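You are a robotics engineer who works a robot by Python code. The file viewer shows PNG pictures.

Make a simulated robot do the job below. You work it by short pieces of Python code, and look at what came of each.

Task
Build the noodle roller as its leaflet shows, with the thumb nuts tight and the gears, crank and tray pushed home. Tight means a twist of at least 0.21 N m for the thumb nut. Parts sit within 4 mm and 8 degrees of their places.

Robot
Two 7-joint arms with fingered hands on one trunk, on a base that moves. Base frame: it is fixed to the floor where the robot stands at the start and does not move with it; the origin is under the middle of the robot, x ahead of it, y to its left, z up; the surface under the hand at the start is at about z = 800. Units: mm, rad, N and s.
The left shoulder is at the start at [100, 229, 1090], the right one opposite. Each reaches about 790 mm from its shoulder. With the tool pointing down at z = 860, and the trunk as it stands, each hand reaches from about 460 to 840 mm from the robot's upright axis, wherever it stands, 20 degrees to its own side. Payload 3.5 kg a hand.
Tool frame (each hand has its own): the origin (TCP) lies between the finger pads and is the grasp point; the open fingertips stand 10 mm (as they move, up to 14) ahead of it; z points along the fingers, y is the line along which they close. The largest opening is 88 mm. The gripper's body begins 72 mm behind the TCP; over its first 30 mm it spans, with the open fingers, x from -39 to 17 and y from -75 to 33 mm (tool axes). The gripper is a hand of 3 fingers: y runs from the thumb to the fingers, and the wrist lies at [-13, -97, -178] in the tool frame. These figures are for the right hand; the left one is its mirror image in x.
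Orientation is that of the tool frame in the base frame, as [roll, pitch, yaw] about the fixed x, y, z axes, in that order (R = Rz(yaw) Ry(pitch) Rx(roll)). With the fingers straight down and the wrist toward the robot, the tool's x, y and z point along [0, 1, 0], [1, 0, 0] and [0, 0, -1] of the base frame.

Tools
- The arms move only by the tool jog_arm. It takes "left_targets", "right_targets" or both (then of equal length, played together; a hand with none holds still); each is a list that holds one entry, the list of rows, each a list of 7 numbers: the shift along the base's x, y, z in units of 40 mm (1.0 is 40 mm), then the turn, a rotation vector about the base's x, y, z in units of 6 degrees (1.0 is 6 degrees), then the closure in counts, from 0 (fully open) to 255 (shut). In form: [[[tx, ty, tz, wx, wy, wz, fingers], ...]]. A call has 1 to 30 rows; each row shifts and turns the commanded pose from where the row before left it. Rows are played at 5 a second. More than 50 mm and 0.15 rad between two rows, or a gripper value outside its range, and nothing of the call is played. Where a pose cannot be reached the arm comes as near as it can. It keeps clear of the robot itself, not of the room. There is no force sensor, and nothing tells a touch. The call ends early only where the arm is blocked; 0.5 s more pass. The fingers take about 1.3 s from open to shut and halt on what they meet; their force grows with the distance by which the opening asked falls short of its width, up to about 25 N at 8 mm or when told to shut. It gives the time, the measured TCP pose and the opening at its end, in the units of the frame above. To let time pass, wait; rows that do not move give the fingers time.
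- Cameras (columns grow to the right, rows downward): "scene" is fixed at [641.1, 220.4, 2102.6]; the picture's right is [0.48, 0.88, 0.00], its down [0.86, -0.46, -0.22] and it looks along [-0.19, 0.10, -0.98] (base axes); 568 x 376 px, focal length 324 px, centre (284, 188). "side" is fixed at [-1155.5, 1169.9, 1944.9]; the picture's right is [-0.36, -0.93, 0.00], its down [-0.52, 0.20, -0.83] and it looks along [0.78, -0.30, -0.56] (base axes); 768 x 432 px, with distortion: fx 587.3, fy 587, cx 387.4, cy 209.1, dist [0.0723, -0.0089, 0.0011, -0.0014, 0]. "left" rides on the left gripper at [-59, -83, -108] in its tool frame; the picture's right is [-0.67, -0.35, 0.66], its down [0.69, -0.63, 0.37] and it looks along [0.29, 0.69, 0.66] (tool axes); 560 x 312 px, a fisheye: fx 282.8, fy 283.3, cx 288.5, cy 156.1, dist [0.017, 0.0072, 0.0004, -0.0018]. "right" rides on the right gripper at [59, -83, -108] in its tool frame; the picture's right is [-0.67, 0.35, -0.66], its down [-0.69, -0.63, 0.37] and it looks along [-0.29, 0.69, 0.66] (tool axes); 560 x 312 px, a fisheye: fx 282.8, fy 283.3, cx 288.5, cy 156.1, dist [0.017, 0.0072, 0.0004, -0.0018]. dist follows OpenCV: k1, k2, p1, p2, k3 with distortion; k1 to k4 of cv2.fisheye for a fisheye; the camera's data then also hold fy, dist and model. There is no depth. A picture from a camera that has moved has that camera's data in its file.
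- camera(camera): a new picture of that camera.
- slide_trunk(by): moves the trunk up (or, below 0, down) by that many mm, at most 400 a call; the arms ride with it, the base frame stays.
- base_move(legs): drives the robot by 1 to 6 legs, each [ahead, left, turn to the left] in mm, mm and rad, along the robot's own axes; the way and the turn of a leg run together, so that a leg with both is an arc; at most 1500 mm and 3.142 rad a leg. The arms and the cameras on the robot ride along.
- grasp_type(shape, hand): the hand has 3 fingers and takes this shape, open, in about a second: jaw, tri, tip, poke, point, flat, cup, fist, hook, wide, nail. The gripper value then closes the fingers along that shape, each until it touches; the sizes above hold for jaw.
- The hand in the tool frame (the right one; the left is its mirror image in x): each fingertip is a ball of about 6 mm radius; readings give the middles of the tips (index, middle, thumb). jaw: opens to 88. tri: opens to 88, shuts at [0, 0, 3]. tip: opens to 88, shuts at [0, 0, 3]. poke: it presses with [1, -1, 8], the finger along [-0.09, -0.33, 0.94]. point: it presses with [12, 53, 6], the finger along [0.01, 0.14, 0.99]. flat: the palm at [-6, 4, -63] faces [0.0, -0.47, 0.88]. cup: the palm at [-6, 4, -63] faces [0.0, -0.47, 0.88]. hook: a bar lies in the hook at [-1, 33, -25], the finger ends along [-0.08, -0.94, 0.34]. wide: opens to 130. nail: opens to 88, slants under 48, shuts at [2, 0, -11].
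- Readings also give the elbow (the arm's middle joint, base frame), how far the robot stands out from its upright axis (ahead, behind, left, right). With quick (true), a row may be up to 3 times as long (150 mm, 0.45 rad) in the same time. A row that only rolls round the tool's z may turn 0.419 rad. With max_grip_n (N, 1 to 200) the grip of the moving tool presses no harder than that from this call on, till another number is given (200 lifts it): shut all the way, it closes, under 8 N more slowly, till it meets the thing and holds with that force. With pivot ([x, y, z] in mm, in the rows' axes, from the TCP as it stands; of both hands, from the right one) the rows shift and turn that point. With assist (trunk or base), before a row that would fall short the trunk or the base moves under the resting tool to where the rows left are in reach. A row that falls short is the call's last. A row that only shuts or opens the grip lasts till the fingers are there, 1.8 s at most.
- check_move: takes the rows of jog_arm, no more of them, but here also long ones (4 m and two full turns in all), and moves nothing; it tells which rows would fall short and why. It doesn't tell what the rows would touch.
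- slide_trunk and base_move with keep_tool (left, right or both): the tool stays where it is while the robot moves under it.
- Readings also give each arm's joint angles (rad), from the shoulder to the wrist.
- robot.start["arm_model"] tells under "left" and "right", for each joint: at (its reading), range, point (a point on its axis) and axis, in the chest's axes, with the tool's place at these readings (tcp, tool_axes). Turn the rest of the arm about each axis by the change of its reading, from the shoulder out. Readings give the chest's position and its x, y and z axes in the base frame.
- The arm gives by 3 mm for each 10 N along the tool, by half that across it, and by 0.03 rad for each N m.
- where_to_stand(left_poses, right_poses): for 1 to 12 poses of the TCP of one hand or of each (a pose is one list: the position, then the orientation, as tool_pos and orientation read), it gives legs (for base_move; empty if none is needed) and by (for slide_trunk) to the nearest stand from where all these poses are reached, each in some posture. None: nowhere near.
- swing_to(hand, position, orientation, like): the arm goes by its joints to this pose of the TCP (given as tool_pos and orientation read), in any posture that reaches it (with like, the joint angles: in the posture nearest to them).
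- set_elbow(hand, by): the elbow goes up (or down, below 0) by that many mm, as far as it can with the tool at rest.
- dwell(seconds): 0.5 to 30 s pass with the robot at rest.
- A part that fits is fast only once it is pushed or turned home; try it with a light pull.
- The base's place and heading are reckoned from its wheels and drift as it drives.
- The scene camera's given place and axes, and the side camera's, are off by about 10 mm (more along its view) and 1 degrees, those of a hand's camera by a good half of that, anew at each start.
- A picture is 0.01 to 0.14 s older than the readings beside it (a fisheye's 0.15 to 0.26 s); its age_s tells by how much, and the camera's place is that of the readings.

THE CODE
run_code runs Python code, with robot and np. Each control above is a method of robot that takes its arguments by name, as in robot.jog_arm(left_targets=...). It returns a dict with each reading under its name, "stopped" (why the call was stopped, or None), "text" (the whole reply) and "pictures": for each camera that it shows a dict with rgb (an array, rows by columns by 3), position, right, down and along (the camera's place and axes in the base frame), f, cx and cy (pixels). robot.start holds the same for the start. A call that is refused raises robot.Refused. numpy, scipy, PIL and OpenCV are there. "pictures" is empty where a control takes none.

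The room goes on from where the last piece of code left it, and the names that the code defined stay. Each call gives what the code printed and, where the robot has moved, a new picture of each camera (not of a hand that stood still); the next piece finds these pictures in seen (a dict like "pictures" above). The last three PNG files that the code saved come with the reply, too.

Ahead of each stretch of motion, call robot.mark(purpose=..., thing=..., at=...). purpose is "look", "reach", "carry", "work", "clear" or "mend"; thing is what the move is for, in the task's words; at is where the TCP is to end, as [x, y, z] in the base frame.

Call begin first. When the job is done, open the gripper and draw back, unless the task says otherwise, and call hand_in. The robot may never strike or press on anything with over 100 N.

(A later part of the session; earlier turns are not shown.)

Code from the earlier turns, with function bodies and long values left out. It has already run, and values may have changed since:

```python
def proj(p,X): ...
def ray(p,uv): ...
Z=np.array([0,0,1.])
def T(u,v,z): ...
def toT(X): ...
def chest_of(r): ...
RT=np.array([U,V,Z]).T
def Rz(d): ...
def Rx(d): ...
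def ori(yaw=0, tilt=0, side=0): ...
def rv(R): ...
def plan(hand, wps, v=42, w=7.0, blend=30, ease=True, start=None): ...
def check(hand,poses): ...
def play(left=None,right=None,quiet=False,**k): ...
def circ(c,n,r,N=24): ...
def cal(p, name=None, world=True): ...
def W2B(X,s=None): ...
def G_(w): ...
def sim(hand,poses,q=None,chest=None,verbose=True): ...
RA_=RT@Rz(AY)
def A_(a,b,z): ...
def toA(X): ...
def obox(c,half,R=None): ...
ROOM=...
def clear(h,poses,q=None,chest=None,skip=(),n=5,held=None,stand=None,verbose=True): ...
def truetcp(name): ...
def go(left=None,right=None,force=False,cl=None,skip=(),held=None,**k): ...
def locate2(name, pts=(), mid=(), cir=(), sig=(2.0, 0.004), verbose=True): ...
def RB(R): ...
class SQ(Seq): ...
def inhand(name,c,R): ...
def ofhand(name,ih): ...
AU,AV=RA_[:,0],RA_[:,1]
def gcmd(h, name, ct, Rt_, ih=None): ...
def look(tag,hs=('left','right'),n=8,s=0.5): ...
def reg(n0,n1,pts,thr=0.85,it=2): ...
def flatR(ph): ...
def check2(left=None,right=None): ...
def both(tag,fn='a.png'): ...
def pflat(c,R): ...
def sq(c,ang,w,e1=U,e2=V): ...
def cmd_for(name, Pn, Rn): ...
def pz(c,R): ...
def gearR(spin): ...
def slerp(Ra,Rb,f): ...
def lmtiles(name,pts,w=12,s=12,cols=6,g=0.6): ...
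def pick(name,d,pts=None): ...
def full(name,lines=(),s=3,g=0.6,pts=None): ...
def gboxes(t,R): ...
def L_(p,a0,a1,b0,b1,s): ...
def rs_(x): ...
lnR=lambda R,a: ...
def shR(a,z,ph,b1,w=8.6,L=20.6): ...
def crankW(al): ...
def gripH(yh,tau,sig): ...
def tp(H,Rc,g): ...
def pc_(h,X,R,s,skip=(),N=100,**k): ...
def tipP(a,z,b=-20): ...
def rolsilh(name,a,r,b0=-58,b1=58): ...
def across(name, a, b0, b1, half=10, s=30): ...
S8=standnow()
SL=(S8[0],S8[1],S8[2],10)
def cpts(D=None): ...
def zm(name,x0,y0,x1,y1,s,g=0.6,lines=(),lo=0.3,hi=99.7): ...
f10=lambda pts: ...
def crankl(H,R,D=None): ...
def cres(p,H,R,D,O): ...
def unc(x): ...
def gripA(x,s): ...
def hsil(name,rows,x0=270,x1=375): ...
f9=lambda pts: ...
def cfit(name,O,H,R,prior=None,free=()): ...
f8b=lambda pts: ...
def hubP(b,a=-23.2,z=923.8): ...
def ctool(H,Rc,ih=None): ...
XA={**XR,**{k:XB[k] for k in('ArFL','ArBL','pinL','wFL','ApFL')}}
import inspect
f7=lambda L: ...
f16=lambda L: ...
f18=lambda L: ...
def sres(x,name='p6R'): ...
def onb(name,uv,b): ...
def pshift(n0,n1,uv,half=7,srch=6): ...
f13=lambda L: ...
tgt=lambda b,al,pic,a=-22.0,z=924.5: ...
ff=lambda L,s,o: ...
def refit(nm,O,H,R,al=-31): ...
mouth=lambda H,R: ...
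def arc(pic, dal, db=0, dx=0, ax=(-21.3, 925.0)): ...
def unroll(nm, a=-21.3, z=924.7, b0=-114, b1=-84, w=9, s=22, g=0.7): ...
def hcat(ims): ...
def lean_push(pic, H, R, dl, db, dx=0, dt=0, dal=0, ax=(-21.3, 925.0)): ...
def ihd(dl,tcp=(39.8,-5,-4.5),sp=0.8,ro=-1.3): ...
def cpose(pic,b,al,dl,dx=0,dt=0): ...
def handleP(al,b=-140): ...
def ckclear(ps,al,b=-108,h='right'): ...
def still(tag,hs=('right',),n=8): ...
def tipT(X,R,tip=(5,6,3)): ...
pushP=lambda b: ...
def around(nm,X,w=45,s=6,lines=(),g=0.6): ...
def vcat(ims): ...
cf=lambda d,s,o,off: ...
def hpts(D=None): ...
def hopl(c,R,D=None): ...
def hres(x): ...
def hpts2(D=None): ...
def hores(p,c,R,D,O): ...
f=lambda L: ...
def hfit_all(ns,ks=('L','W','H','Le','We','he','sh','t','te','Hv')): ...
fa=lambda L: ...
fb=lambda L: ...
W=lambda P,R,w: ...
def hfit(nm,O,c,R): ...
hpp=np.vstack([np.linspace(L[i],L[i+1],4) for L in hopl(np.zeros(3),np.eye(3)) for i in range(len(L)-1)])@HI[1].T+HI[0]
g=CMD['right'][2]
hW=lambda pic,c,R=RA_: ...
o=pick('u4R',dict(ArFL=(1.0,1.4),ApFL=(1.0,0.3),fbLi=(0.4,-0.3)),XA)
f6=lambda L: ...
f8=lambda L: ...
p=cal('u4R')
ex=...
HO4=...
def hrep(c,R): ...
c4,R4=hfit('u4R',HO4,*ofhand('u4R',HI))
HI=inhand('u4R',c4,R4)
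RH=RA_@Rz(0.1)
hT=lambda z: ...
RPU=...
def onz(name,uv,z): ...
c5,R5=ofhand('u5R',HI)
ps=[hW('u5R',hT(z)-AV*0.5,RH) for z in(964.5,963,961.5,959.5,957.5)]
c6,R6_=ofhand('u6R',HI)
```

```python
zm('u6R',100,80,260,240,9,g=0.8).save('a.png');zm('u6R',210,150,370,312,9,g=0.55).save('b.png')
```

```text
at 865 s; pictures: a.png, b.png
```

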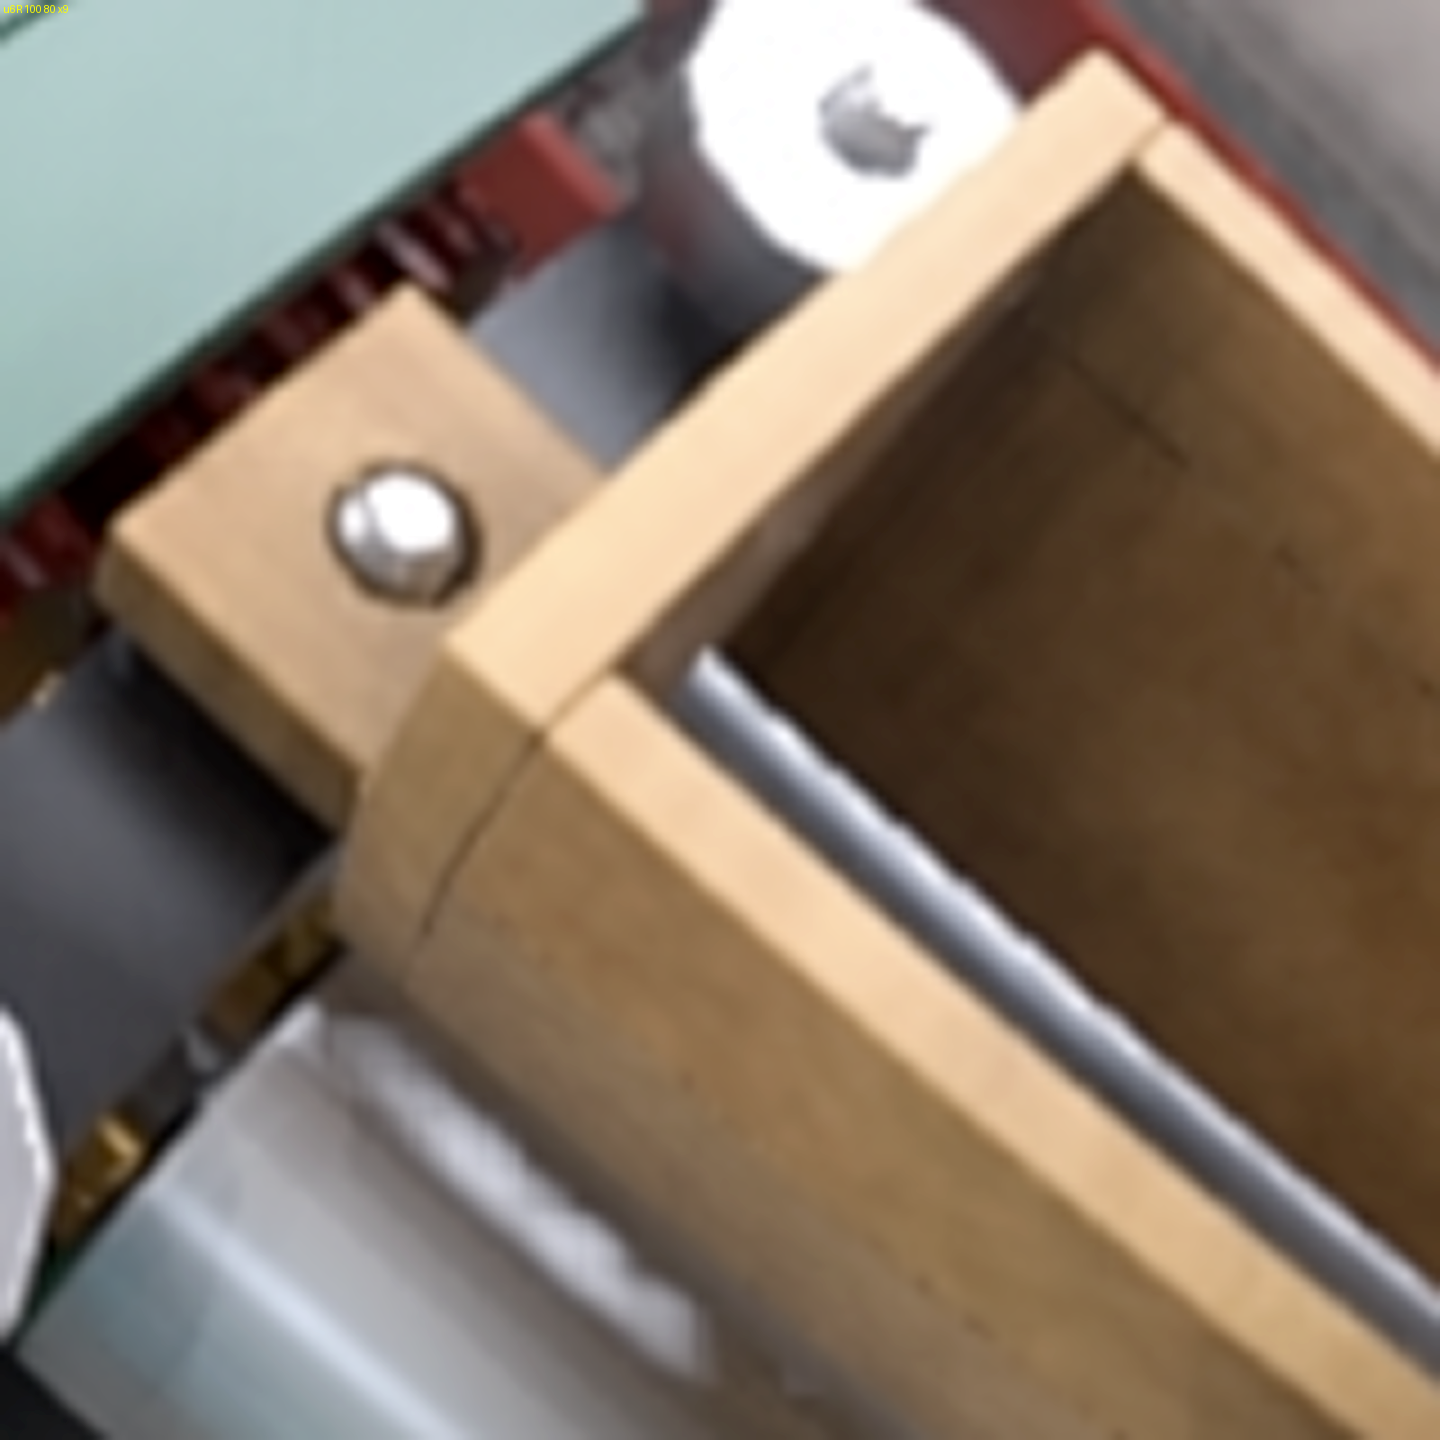

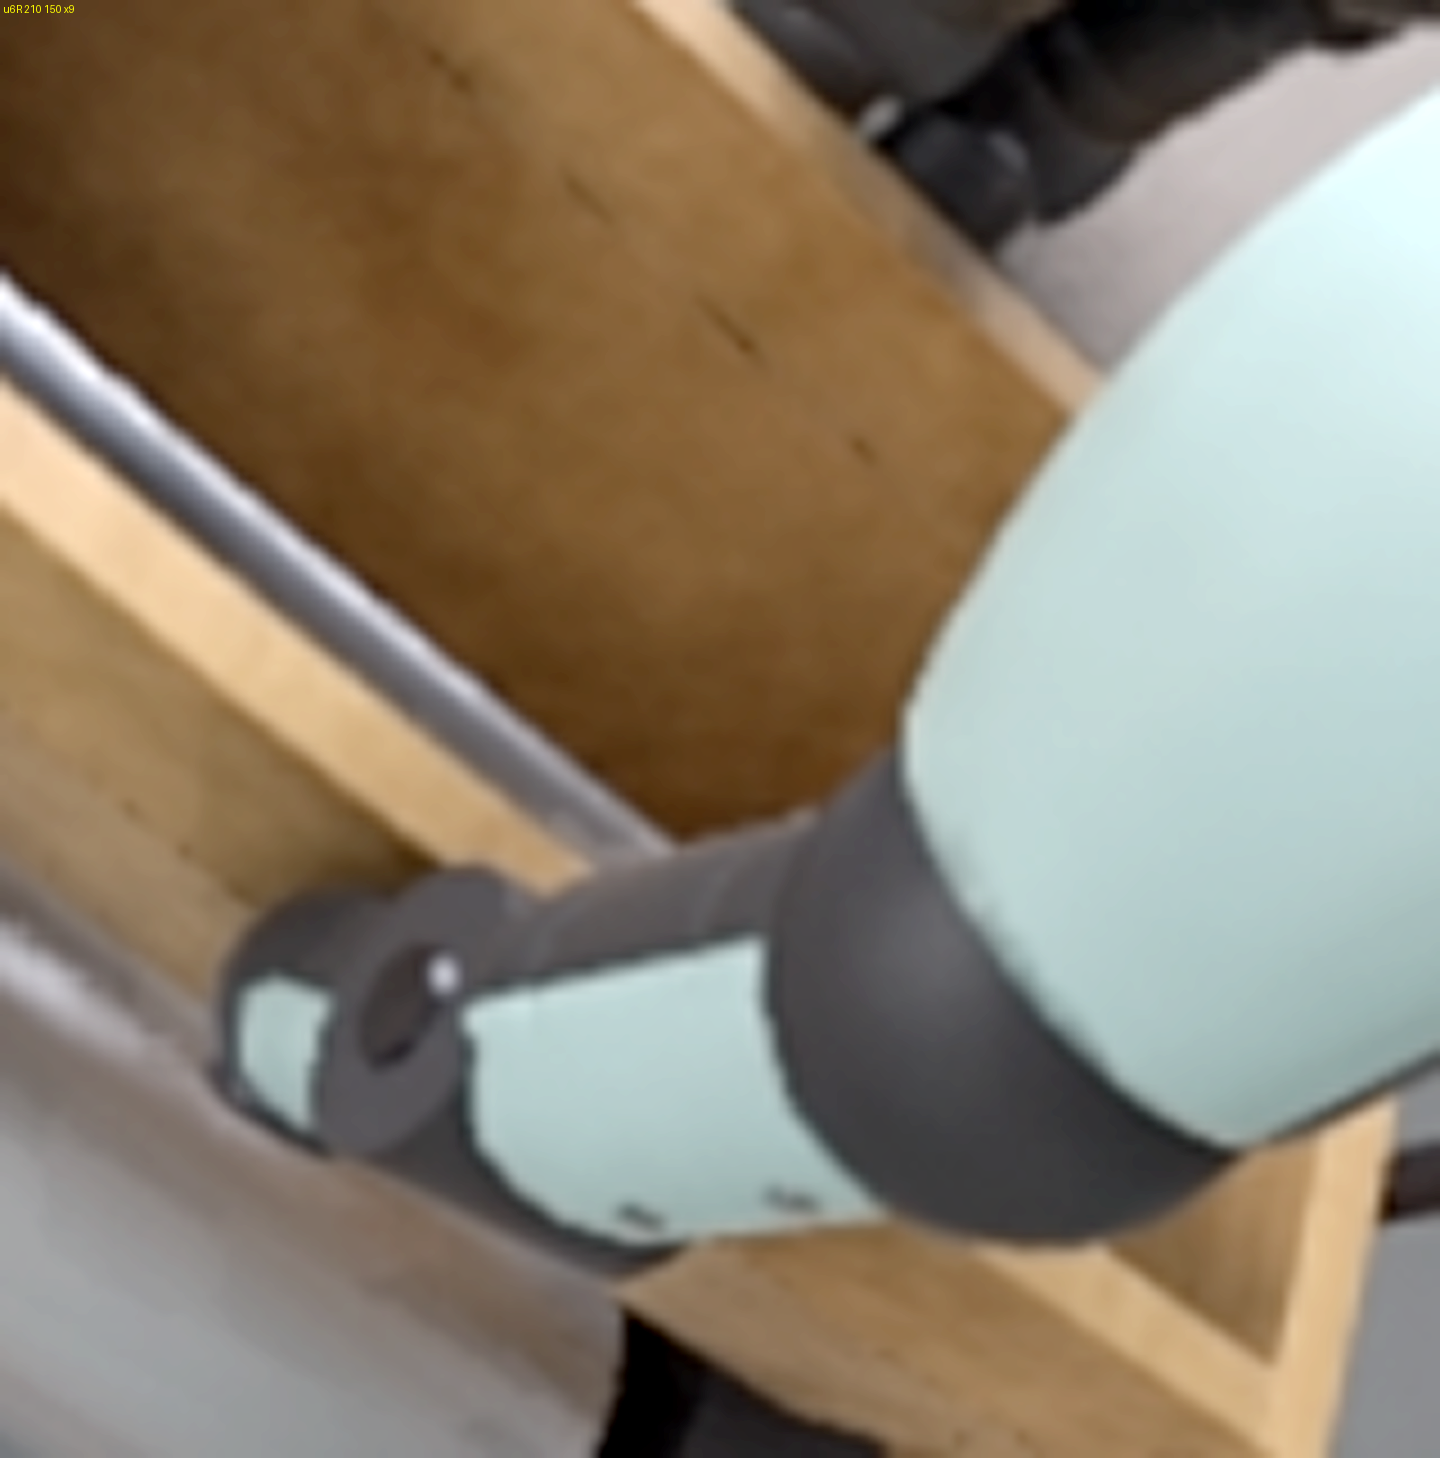

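```python
HO6={k:fa(v) for k,v in {'fL':(1098,42),'nL':(438,644),'ifL':(1134,162),'inL':(612,667),'eLf':(405,283),'eLn':(111,527),'zLn':(96,595),'hL':(405,533)}.items()}
HO6.update({'inR':fb((1275,1366)),'fL-fR':np.vstack([fa([(1290,232),(1420,362)]),fb([(735,12),(900,175),(1095,372)])]),'inL-inR':np.vstack([fa([(800,838),(1100,1095)]),fb([(0,372),(300,625),(570,848),(1150,1275)])]),'fR-nR':fb([(1396,1120),(1360,1290),(1328,1440)]),'nL-fL':fa([(620,463),(850,262),(1000,125)])})
c6b,R6b=hfit('u6R',HO6,c6,R6_);hrep(c6b,R6b)
Pt,Rt=truetcp('u6R');print('tcp in hopper',(R6b.T@(Pt-c6b)).round(1),toA(Pt).round(1))
zm('u6R',90,50,370,312,5,g=0.7,lines=hopl(c6b,R6b)+[circ(A_(0.4,75,963),Z,3.2),circ(A_(0.7,-74.3,963),Z,3.2)]).save('a.png')
```

```text
hfit d [ 0.34 -0.94  0.16 -3.43 -0.69 -0.33] rms 0.71 sd [0.25 0.1  0.16 0.16 0.2  0.15]
c [  0.   -0.7 958.2] rot [-3.08 -0.56 -0.09] holes [  0.2  73.9 954.2] [ -0.1 -75.3 962.2]
tcp in hopper [ 0.9 -1.3 42.4] [   0.5    0.2 1000.6]
at 865 s; pictures: a.png
```

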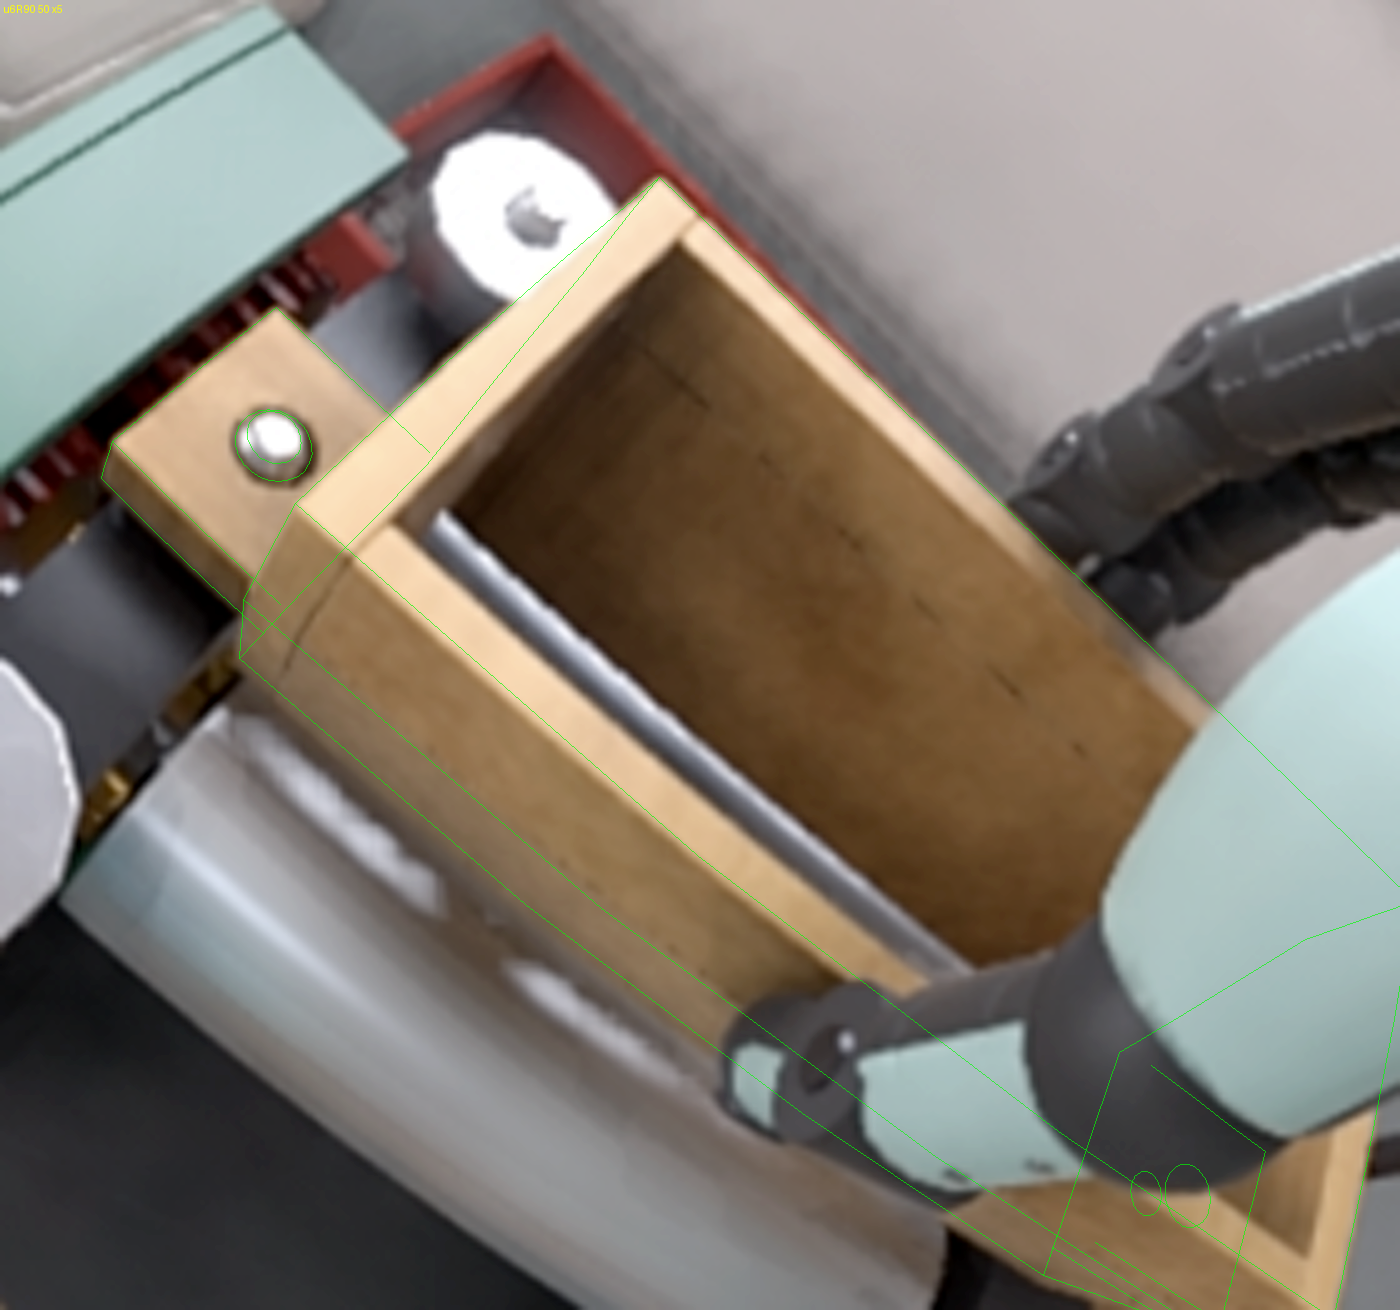

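```python
HI6=inhand('u6R',c6b,R6b)
hW2=lambda pic,c,R,ih:(*gcmd('right',pic,c,R,ih=ih),g)
ps=[hW2('u6R',A_(a,b,z),RA_@Rz(y)@Rx(r),HI6) for a,b,z,y,r in((0.4,0.2,958.6,0.1,-3),(0.8,0.8,958.6,0.3,-2.5),(0.9,0.8,958.2,0.35,-1.5),(0.7,0.5,957.4,0.2,-0.6),(0.6,0.4,956,0.1,0))]
play(right=ps);look('u7',('right',));reg('u6R','u7R',RPU);c7,R7_=ofhand('u7R',HI6);hrep(c7,R7_)
zm('u7R',90,50,370,312,5,g=0.7,lines=hopl(c7,R7_)+[circ(A_(0.4,75,963),Z,3.2)]).save('a.png')
```

```text
t 866.4 stopped None base [-142.6, 193.5, 0.274] chest [-104.5, 203.5, 1084.7]
right T [465.8  97.7 997. ] err [-3.8 -4.2  1.3] rot err [-0.09  0.11 -0.27] w 50.2 elb [ 250. -189. 1135.] q [ 1.69  1.05 -1.1   2.02  1.62 -1.74  1.88]
right settled [493.9 125.8 998.6] err [-2.9 -2.5  2.9] [-0.21  0.04 -0.23]
locate u7R [ 0.6 -1.4 -0.8] [ 0.03 -0.2  -0.27] [ 0.1 -0.3  0.4 -0.1  0.4 -0.1 -0.2  0.   0.  -0.   0.  -0.  -0.3  0.4  0.1 -0.  -0.3 -0.1 -0.3  0.2]
['nF', 'nF2', 'nF3', 'nB', 'ap', 'fb', 'g1', 'g2', 'g4', 'ro']
c [  0.3  -0.5 955. ] rot [-0.09 -0.24 -0.16] holes [  0.5  74.2 954.9] [  0.1 -75.2 955.2]
at 867 s; pictures: scene, right, side, a.png
```

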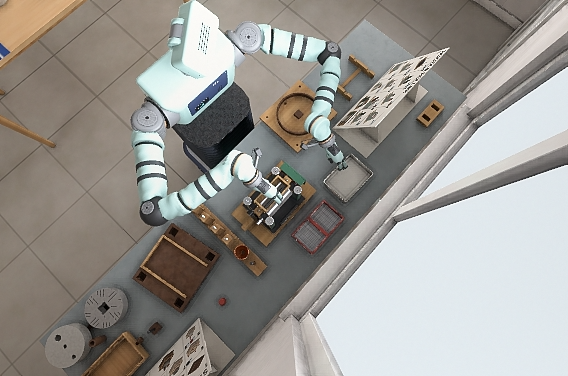

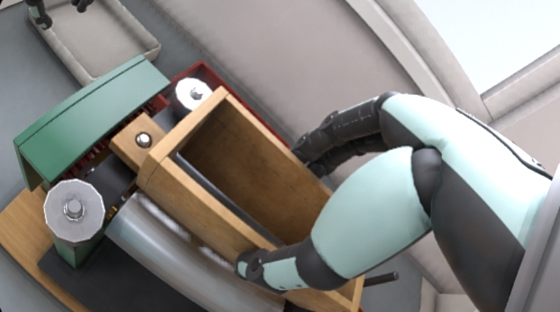

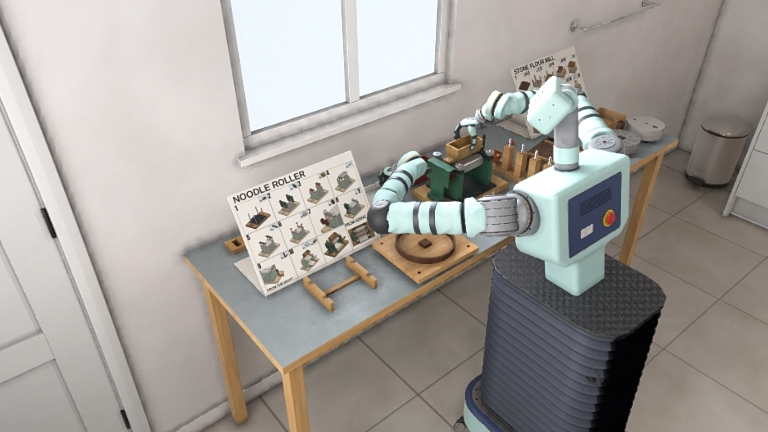

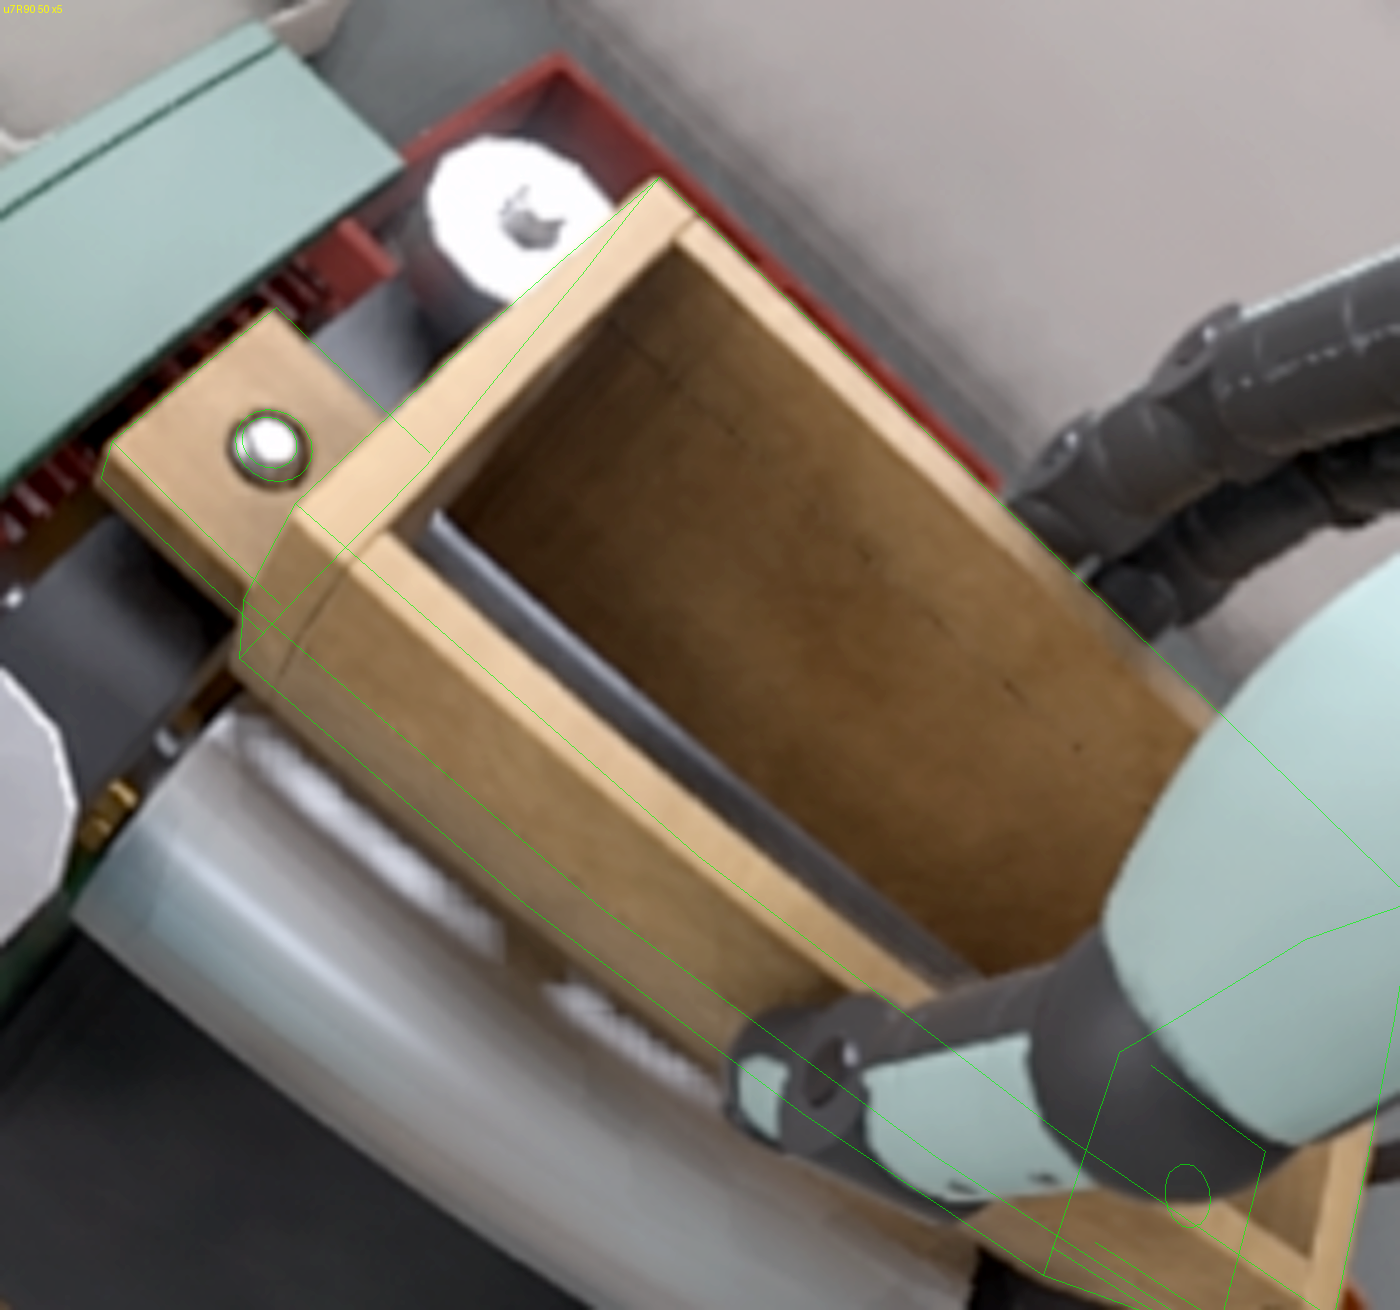

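```python
ps=[hW2('u7R',A_(0.4,0.1,z),RA_,HI6) for z in(953.3,950.5,948,946.2)]
play(right=ps);look('u8',('right',));reg('u7R','u8R',RPU);c8,R8_=ofhand('u8R',HI6);hrep(c8,R8_)
zm('u8R',90,30,370,312,5,g=0.7,lines=hopl(c8,R8_)+[circ(A_(0.4,75,963),Z,3.2)]).save('a.png')
```

```text
t 868.0 stopped None base [-142.6, 193.5, 0.274] chest [-104.0, 205.6, 1084.5]
right T [466.7  97.7 990. ] err [-3.3 -4.6  3.2] rot err [-0.3  -0.13  0.09] w 51.0 elb [ 253. -194. 1131.] q [ 1.67  1.05 -1.1   2.03  1.6  -1.73  1.87]
right settled [494.2 125.  989.5] err [-2.9 -3.9  2.7] [-0.24 -0.13  0.19]
locate u8R [ 0.6 -0.2  0.5] [ 0.04 -0.16 -0.14] [ 0.1  0.1 -0.2 -0.1  0.3 -0.1 -0.  -0.  -0.1  0.1 -0.1  0.1  0.   0.1 -0.  -0.  -0.1  0.1  0.  -0.2]
['nF', 'nF2', 'nF3', 'nB', 'ap', 'fb', 'g1', 'g2', 'g4', 'ro']
c [  0.5  -0.4 947.4] rot [-0.05 -0.2   0.29] holes [  0.2  74.3 947.3] [  0.9 -75.  947.4]
at 868 s; pictures: scene, right, side, a.png
```

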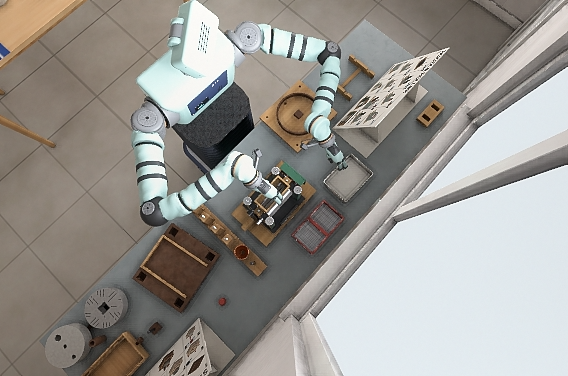

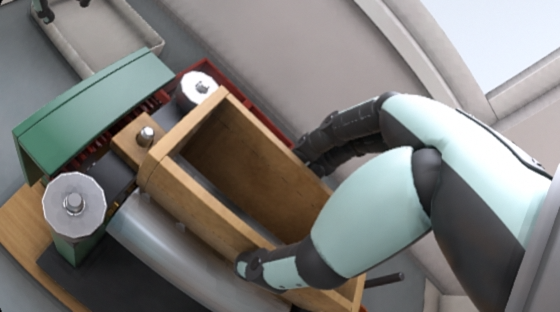

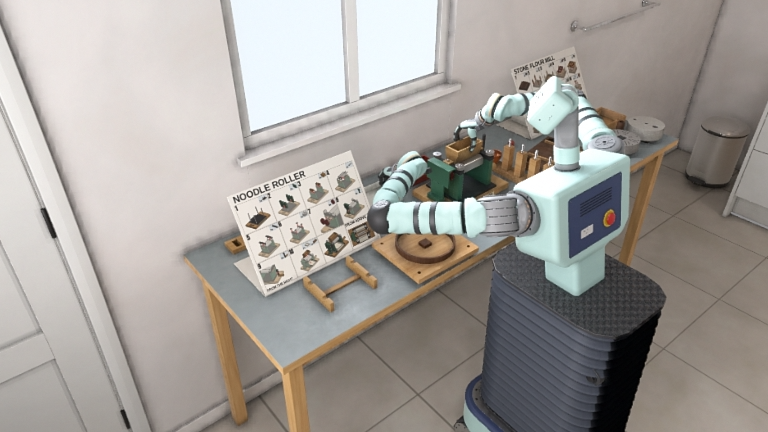

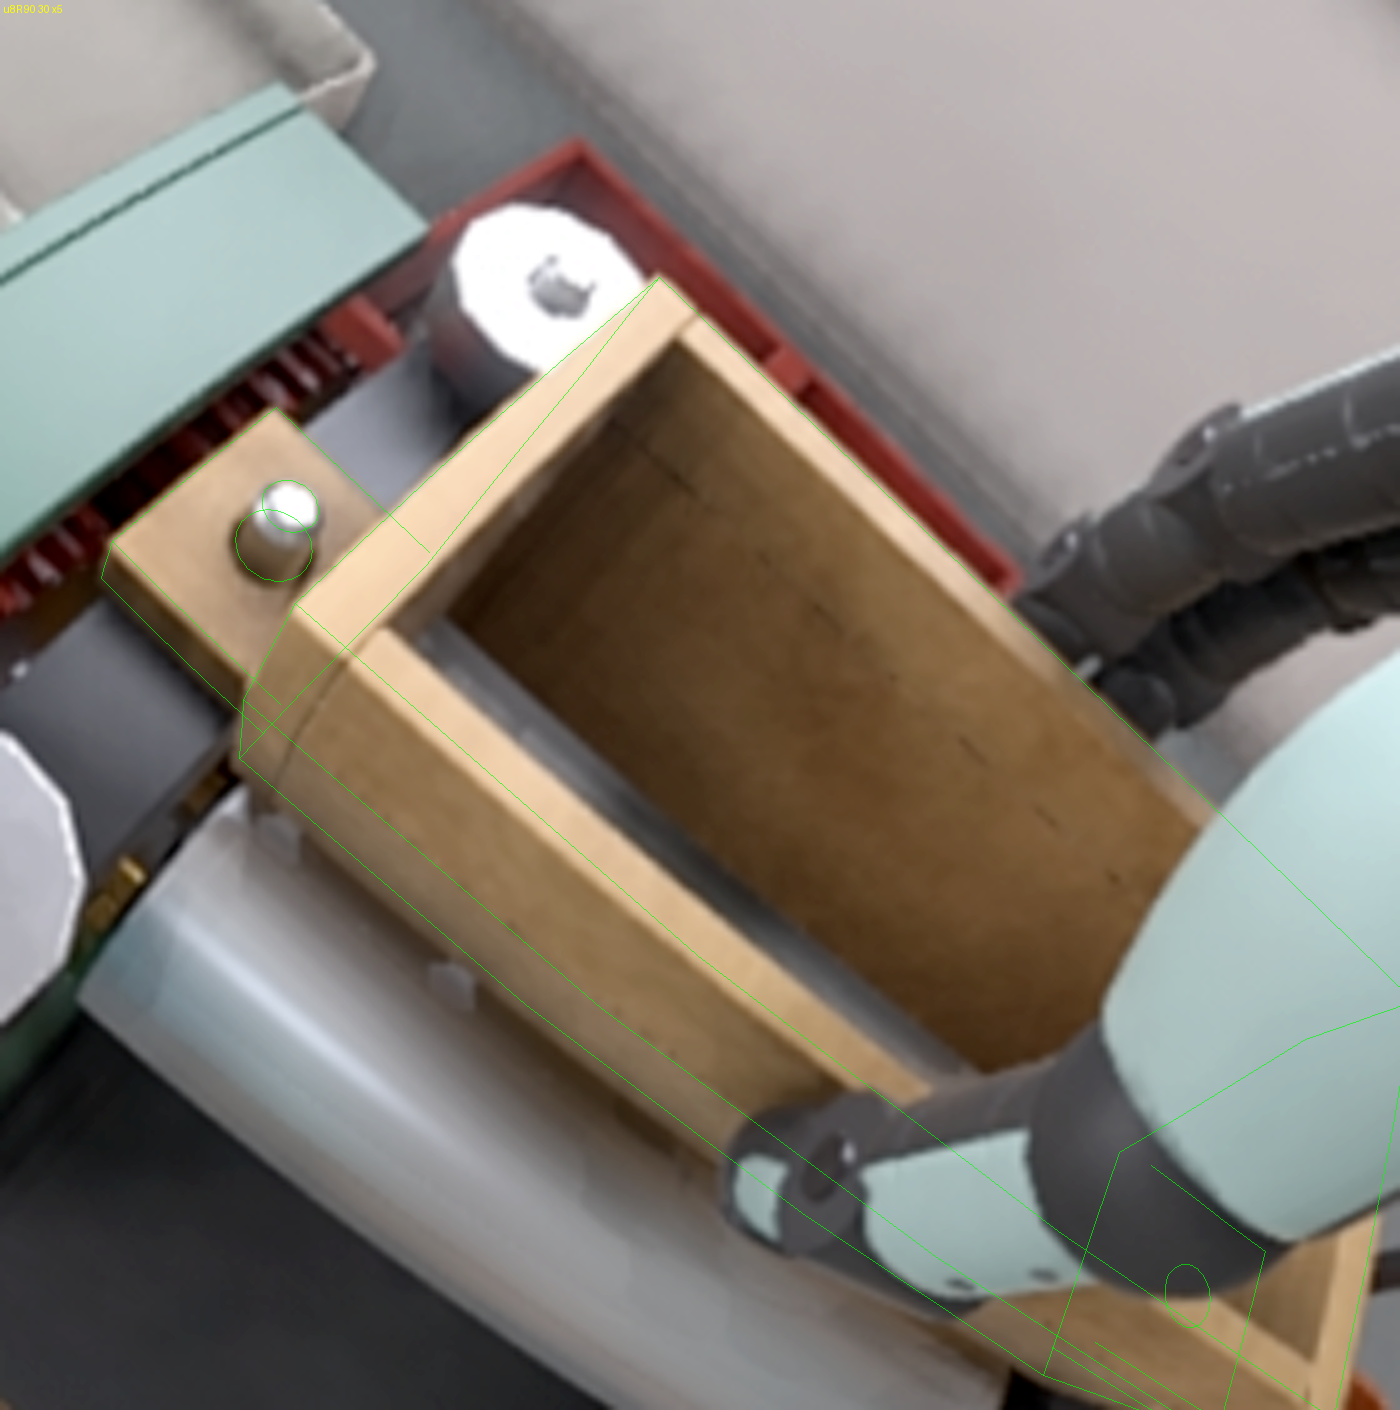

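```python
still('v0',('left',))
ROOM['hopper']=obox(A_(0.5,0,972),[28.3,62,25]);ROOM['hopears']=obox(A_(0.5,0,951),[14,87,4])
TD=dict(W=63.,L=86.5,H=25.5,t=3.,r=7.)
def rrect(W,L,r,z,n=6):
    return np.array([[sx*(W-r)+r*np.cos(a),sy*(L-r)+r*np.sin(a),z] for sx,sy,a0 in((1,1,0),(-1,1,90),(-1,-1,180),(1,-1,270),(1,1,360)) for a in np.radians(np.linspace(a0,a0+90,n)[:1 if a0==360 else n])])
def trl(c,R,D=None,bot=True):
    D=D or TD;o=[rrect(D['W'],D['L'],D['r'],D['H']),rrect(D['W']-D['t'],D['L']-D['t'],max(D['r']-D['t'],1),D['H'])]+([rrect(D['W'],D['L'],D['r'],0)] if bot else [])
    out=[]
    for L in o:
        L=np.vstack([np.linspace(L[i],L[i+1],max(2,int(np.linalg.norm(L[i+1]-L[i])/12)+2))[:-1] for i in range(len(L)-1)]+[L[-1:]]);out.append(L@R.T+c)
    return out
TC=T(648.5,407,800);TR_=RT@Rz(-1.2)
full('v0L',trl(TC,TR_)).save('a.png');zm('u4R',0,0,170,110,9,lines=trl(TC,TR_)).save('b.png')
print({k:(toT(v[0]).round(0).tolist(),v[1].round(0).tolist()) for k,v in ROOM.items() if k in('table','mill','ring','leaflet','leaffoot','cradle','gstand','door')})
```

```text
{'leaflet': ([531.0, 738.0, 936.0], [3.0, 212.0, 153.0]), 'table': ([508.0, 100.0, 780.0], [304.0, 950.0, 20.0]), 'mill': ([312.0, 469.0, 816.0], [113.0, 120.0, 16.0]), 'ring': ([312.0, 469.0, 843.0], [95.0, 95.0, 14.0]), 'cradle': ([358.0, 757.0, 803.0], [70.0, 76.0, 3.0]), 'leaffoot': ([552.0, 735.0, 804.0], [98.0, 210.0, 4.0]), 'gstand': ([722.0, 865.0, 808.0], [28.0, 59.0, 8.0]), 'door': ([845.0, 1685.0, 1050.0], [55.0, 515.0, 1050.0])}
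at 868 s; pictures: a.png, b.png
```

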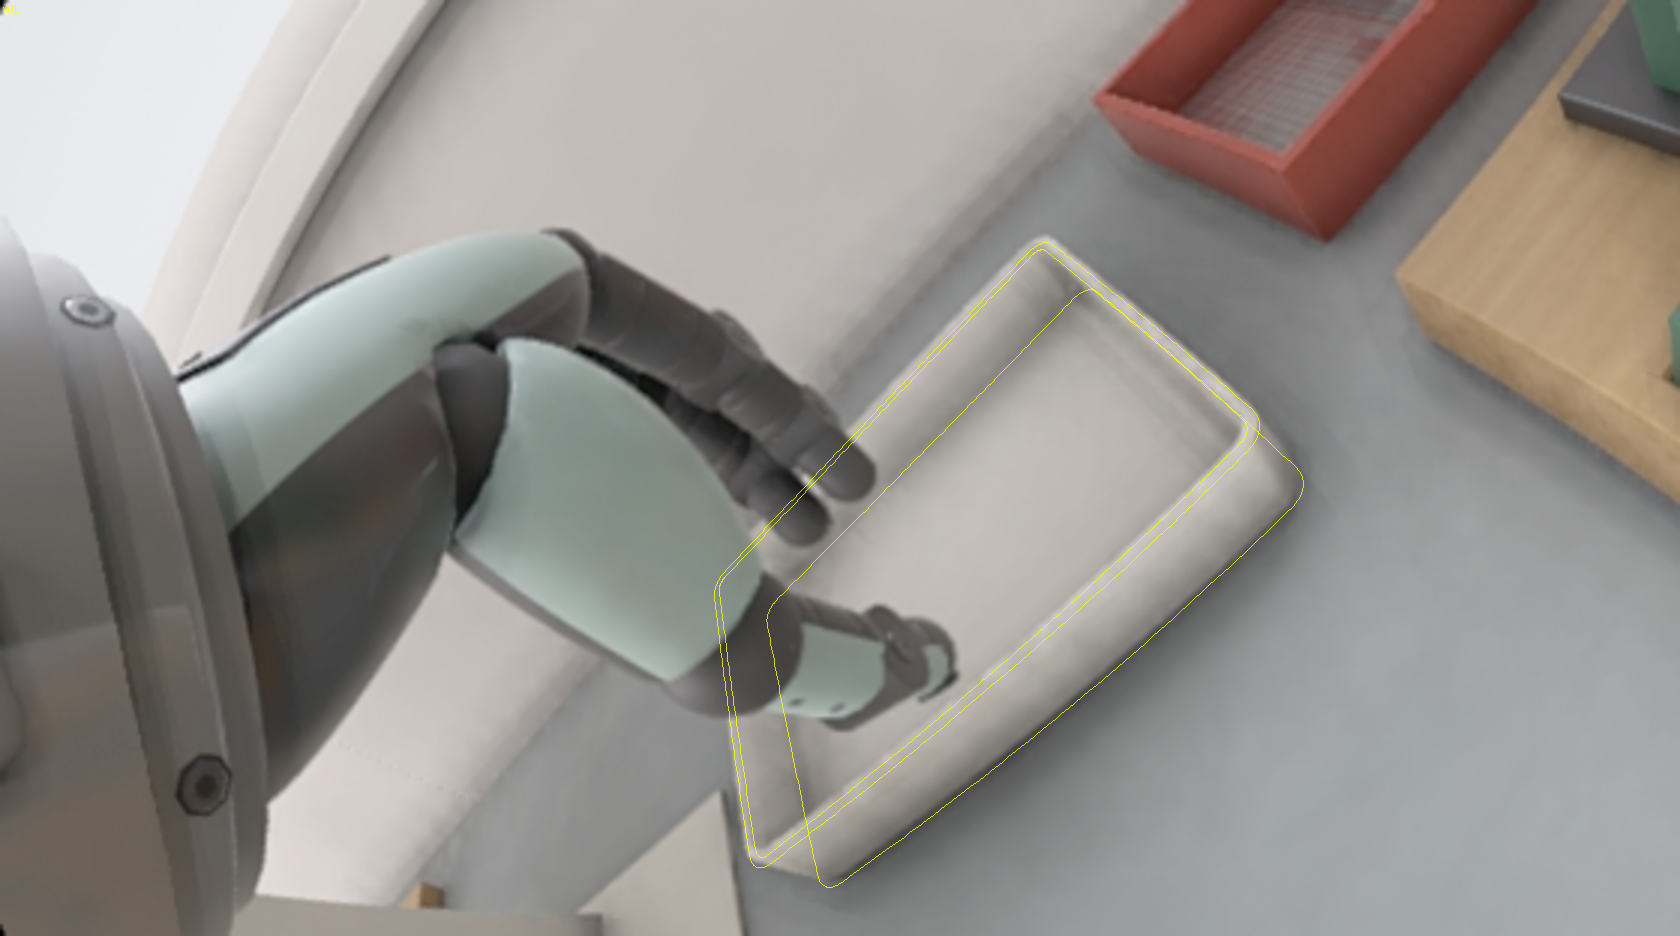

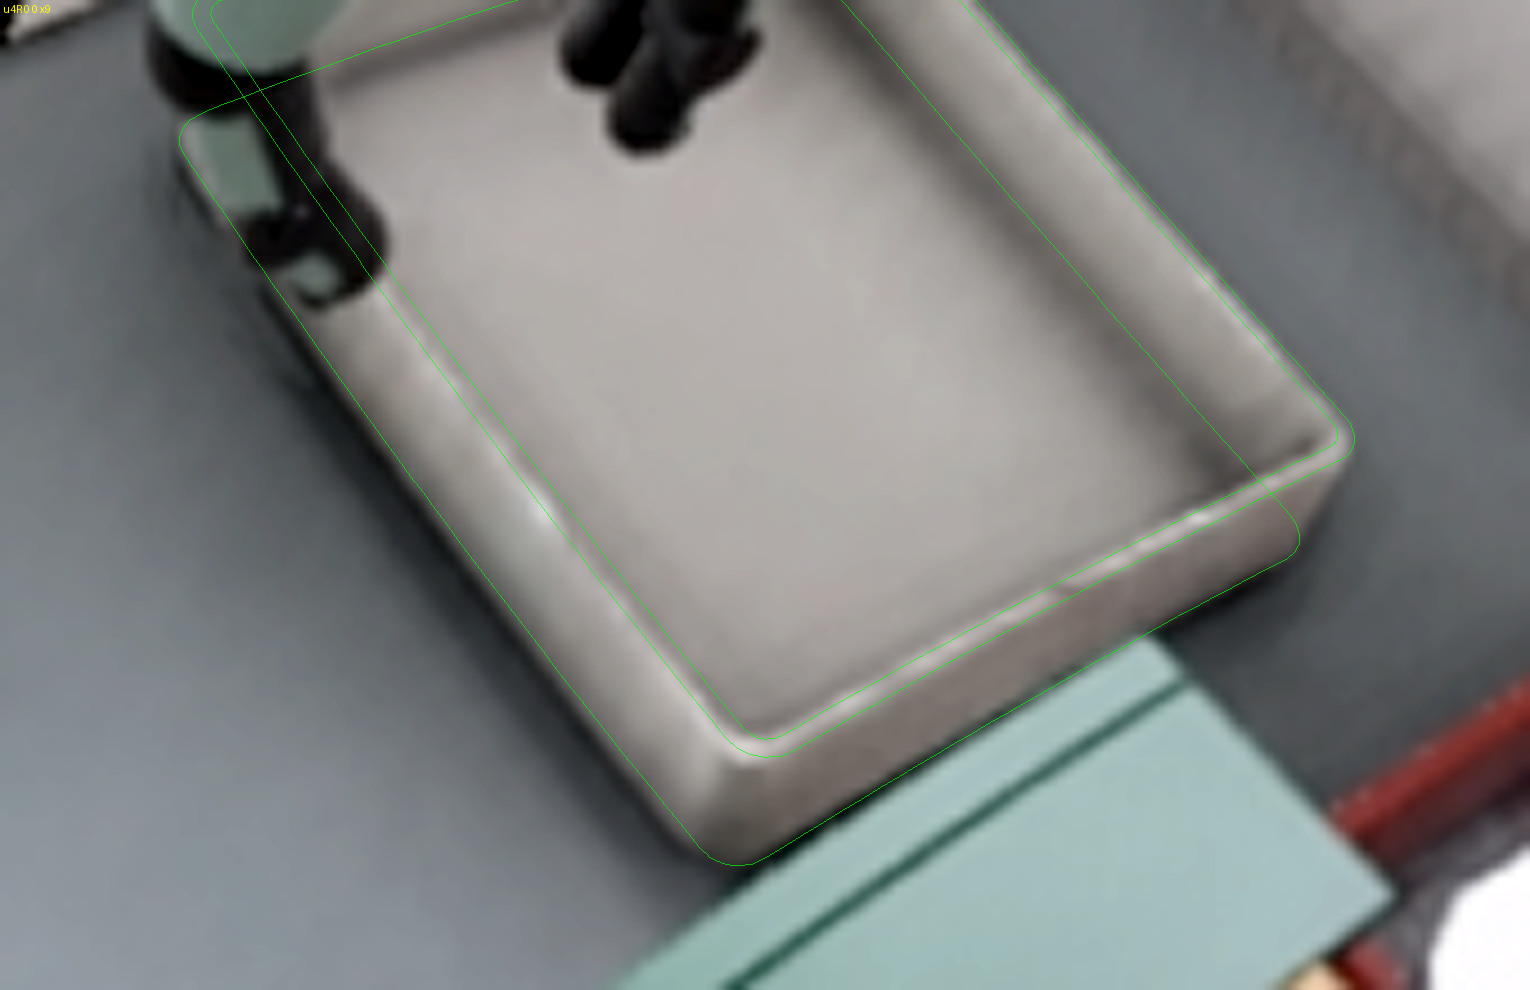

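```python
ROOM['wood']=obox(A_(0,0,812.3),[95,150,12.5]);ROOM['plate']=obox(A_(0,0,828),[84.3,94.6,3.6]);ROOM['stop']=obox(A_(80,0,837),[2,62,6])
WL=lambda P,R,w:(W2B(P),RB(R),G_(w))
def trayplan(off,sd,tl,aend,verbose=True):
    Rg=ori(-1.2,tl,sd);Pg=TC+TR_@[-61.5,-off,18.5];TI=(Rg.T@(TC-Pg),Rg.T@TR_)
    tw=lambda c,R:WL(c-R@TI[1].T@TI[0],R@TI[1].T,-3 if False else 0)
    tp_=np.vstack(trl(np.zeros(3),np.eye(3)))@TI[1].T+TI[0]
    Rf=RA_@Rz(-90)
    p0=plan('left',[WL(Pg+Z*25,Rg,30),WL(Pg,Rg,26)],v=20)
    p1=plan('left',[tw(TC+Z*55,TR_),tw(T(520,375,885),RT@Rz(-20)),tw(T(350,290,885),RT@Rz(-62)),tw(A_(-172,25,868),RA_@Rz(-88)),tw(A_(-165,0,845),Rf)],v=30,blend=45,start=p0[-1])
    p2=plan('left',[tw(A_(-150,0,834),Rf),tw(A_(aend,0,832),Rf)],v=15,start=p1[-1])
    print('off',off,'side',sd,'tilt',tl);_,q=sim('left',p0);clear('left',p0,skip=('tray',),n=3)
    _,q2=sim('left',p1,q=q);clear('left',p1[2:],q=q,skip=('tray',),held=tp_,n=5);_,q3=sim('left',p2,q=q2);clear('left',p2,q=q2,skip=('tray',),n=5)
    return p0,p1,p2,TI,tp_,q3
for a_ in((12,22,12,-66),(18,20,12,-62),(18,15,12,-70)): pl=trayplan(*a_)
print(check('left',pl[0]+pl[1][::2]+pl[2][::2])[:400])
```

```text
off 12 side 22 tilt 12
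left ok rows 6 min margin 0.69 j4 row 0 err 0.0 camgap 102 max dq 0.08 elbow zmin 1007 end elb [ 315.  601. 1007.] q [ 1.32  0.81 -1.22  1.68  0.89 -1.68  1.61]
  clear: [('table', (6, 'thumb', 5)), ('guards', (35, 'cam', 4)), ('guard', (35, 'cam', 4))]
left NOT OK rows 19 min margin -0.22 j4 row 12 err 0.0 camgap 102 max dq 0.14 elbow zmin 1013 end elb [ 317.  600. 1013.] q [ 1.35  0.81 -1.29  2.37  0.92 -1.02  0.6 ]
  clear: [('frameL', (-5, 'held', 12)), ('guard', (-2, 'held', 6)), ('gearR', (0, 'held', 11)), ('guards', (0, 'held', 6)), ('rod-5474', (2, 'held', 12))]
left ok rows 8 min margin 0.17 j4 row 0 err 0.1 camgap 102 max dq 0.06 elbow zmin 1012 end elb [ 325.  599. 1044.] q [ 1.46  0.84 -1.36  2.03  1.11 -0.66  0.21]
  clear: [('frameL', (4, 'fing', 7)), ('nutFL', (9, 'palm', 7)), ('plate', (9, 'thumb', 6)), ('capL', (11, 'palm', 7)), ('rod-5474', (13, 'thumb', 7))]
off 18 side 20 tilt 12
left ok rows 6 min margin 0.69 j4 row 0 err 0.0 camgap 102 max dq 0.08 elbow zmin 1006 end elb [ 315.  601. 1006.] q [ 1.32  0.8  -1.21  1.68  0.89 -1.66  1.62]
  clear: [('table', (6, 'thumb', 5)), ('guards', (32, 'cam', 5)), ('guard', (32, 'cam', 4))]
left NOT OK rows 19 min margin -0.23 j4 row 12 err 0.0 camgap 102 max dq 0.14 elbow zmin 1012 end elb [ 317.  600. 1012.] q [ 1.34  0.81 -1.28  2.37  0.95 -1.02  0.61]
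  clear: [('frameL', (-5, 'held', 12)), ('guard', (-2, 'held', 7)), ('gearR', (-1, 'held', 11)), ('guards', (1, 'held', 6)), ('rod-5474', (2, 'held', 12))]
left ok rows 9 min margin 0.17 j4 row 0 err 0.0 camgap 102 max dq 0.06 elbow zmin 1011 end elb [ 325.  599. 1043.] q [ 1.45  0.84 -1.35  2.01  1.18 -0.67  0.17]
  clear: [('frameL', (5, 'fing', 8)), ('nutFL', (8, 'palm', 8)), ('plate', (9, 'thumb', 8)), ('capL', (10, 'palm', 8)), ('rod-5474', (14, 'fing', 8))]
off 18 side 15 tilt 12
left ok rows 5 min margin 0.70 j4 row 0 err 0.0 camgap 102 max dq 0.07 elbow zmin 1005 end elb [ 309.  611. 1005.] q [ 1.29  0.83 -1.18  1.7   0.88 -1.58  1.62]
  clear: [('table', (6, 'thumb', 4)), ('guards', (38, 'cam', 4)), ('guard', (38, 'cam', 4))]
left NOT OK rows 19 min margin -0.19 j4 row 12 err 0.0 camgap 102 max dq 0.14 elbow zmin 1013 end elb [ 317.  602. 1014.] q [ 1.34  0.82 -1.25  2.33  1.06 -0.97  0.56]
  clear: [('frameL', (-5, 'held', 12)), ('guard', (-2, 'held', 7)), ('gearR', (-1, 'held', 11)), ('guards', (1, 'held', 6)), ('rod-5474', (2, 'held', 12))]
left ok rows 8 min margin 0.20 j4 row 0 err 0.0 camgap 102 max dq 0.07 elbow zmin 1013 end elb [ 324.  599. 1038.] q [ 1.43  0.83 -1.31  2.    1.33 -0.69  0.11]
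  clear: [('nutFL', (8, 'palm', 7)), ('plate', (9, 'thumb', 7)), ('frameL', (11, 'fing', 7)), ('capL', (11, 'palm', 7)), ('guard', (15, 'palm', 7))]
left hand would fall short: row 11, 12, 13, 14 (row 11: joint 4 at its end (1 is at the shoulder); short by 41.0 mm and 0.192 rad; another posture of the arm reaches the last pose; with assist the robot looks for a place from which the rows are in reach)
left fingertips at the last pose, as now bent (base frame): [[303.0, 254.0, 851.0], [315.0, 258.0, 855.0], [297.0, 296.0, 844.0]]
at 868 s; pictures: scene, side
```

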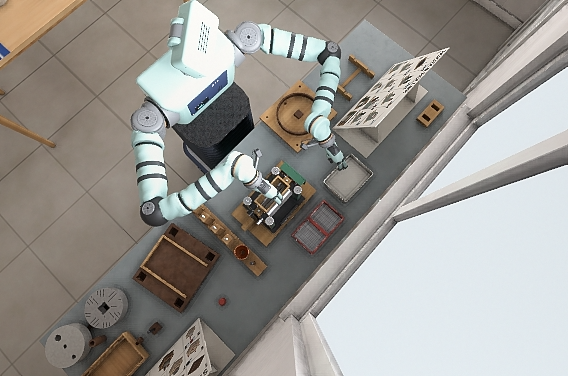

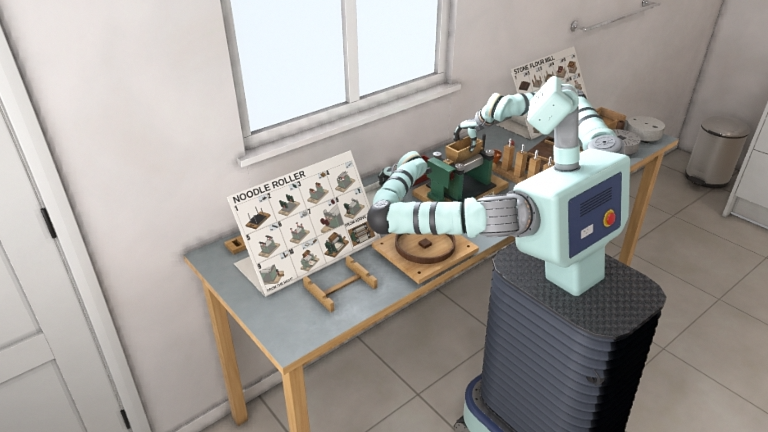

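```python
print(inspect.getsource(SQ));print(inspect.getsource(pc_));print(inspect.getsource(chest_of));print(S8,SL)
```

```text
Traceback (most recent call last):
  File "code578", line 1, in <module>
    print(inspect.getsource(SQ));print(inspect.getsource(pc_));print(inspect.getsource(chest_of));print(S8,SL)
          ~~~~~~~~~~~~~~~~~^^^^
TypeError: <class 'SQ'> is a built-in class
at 868 s; pictures: none, as the robot has not moved
```

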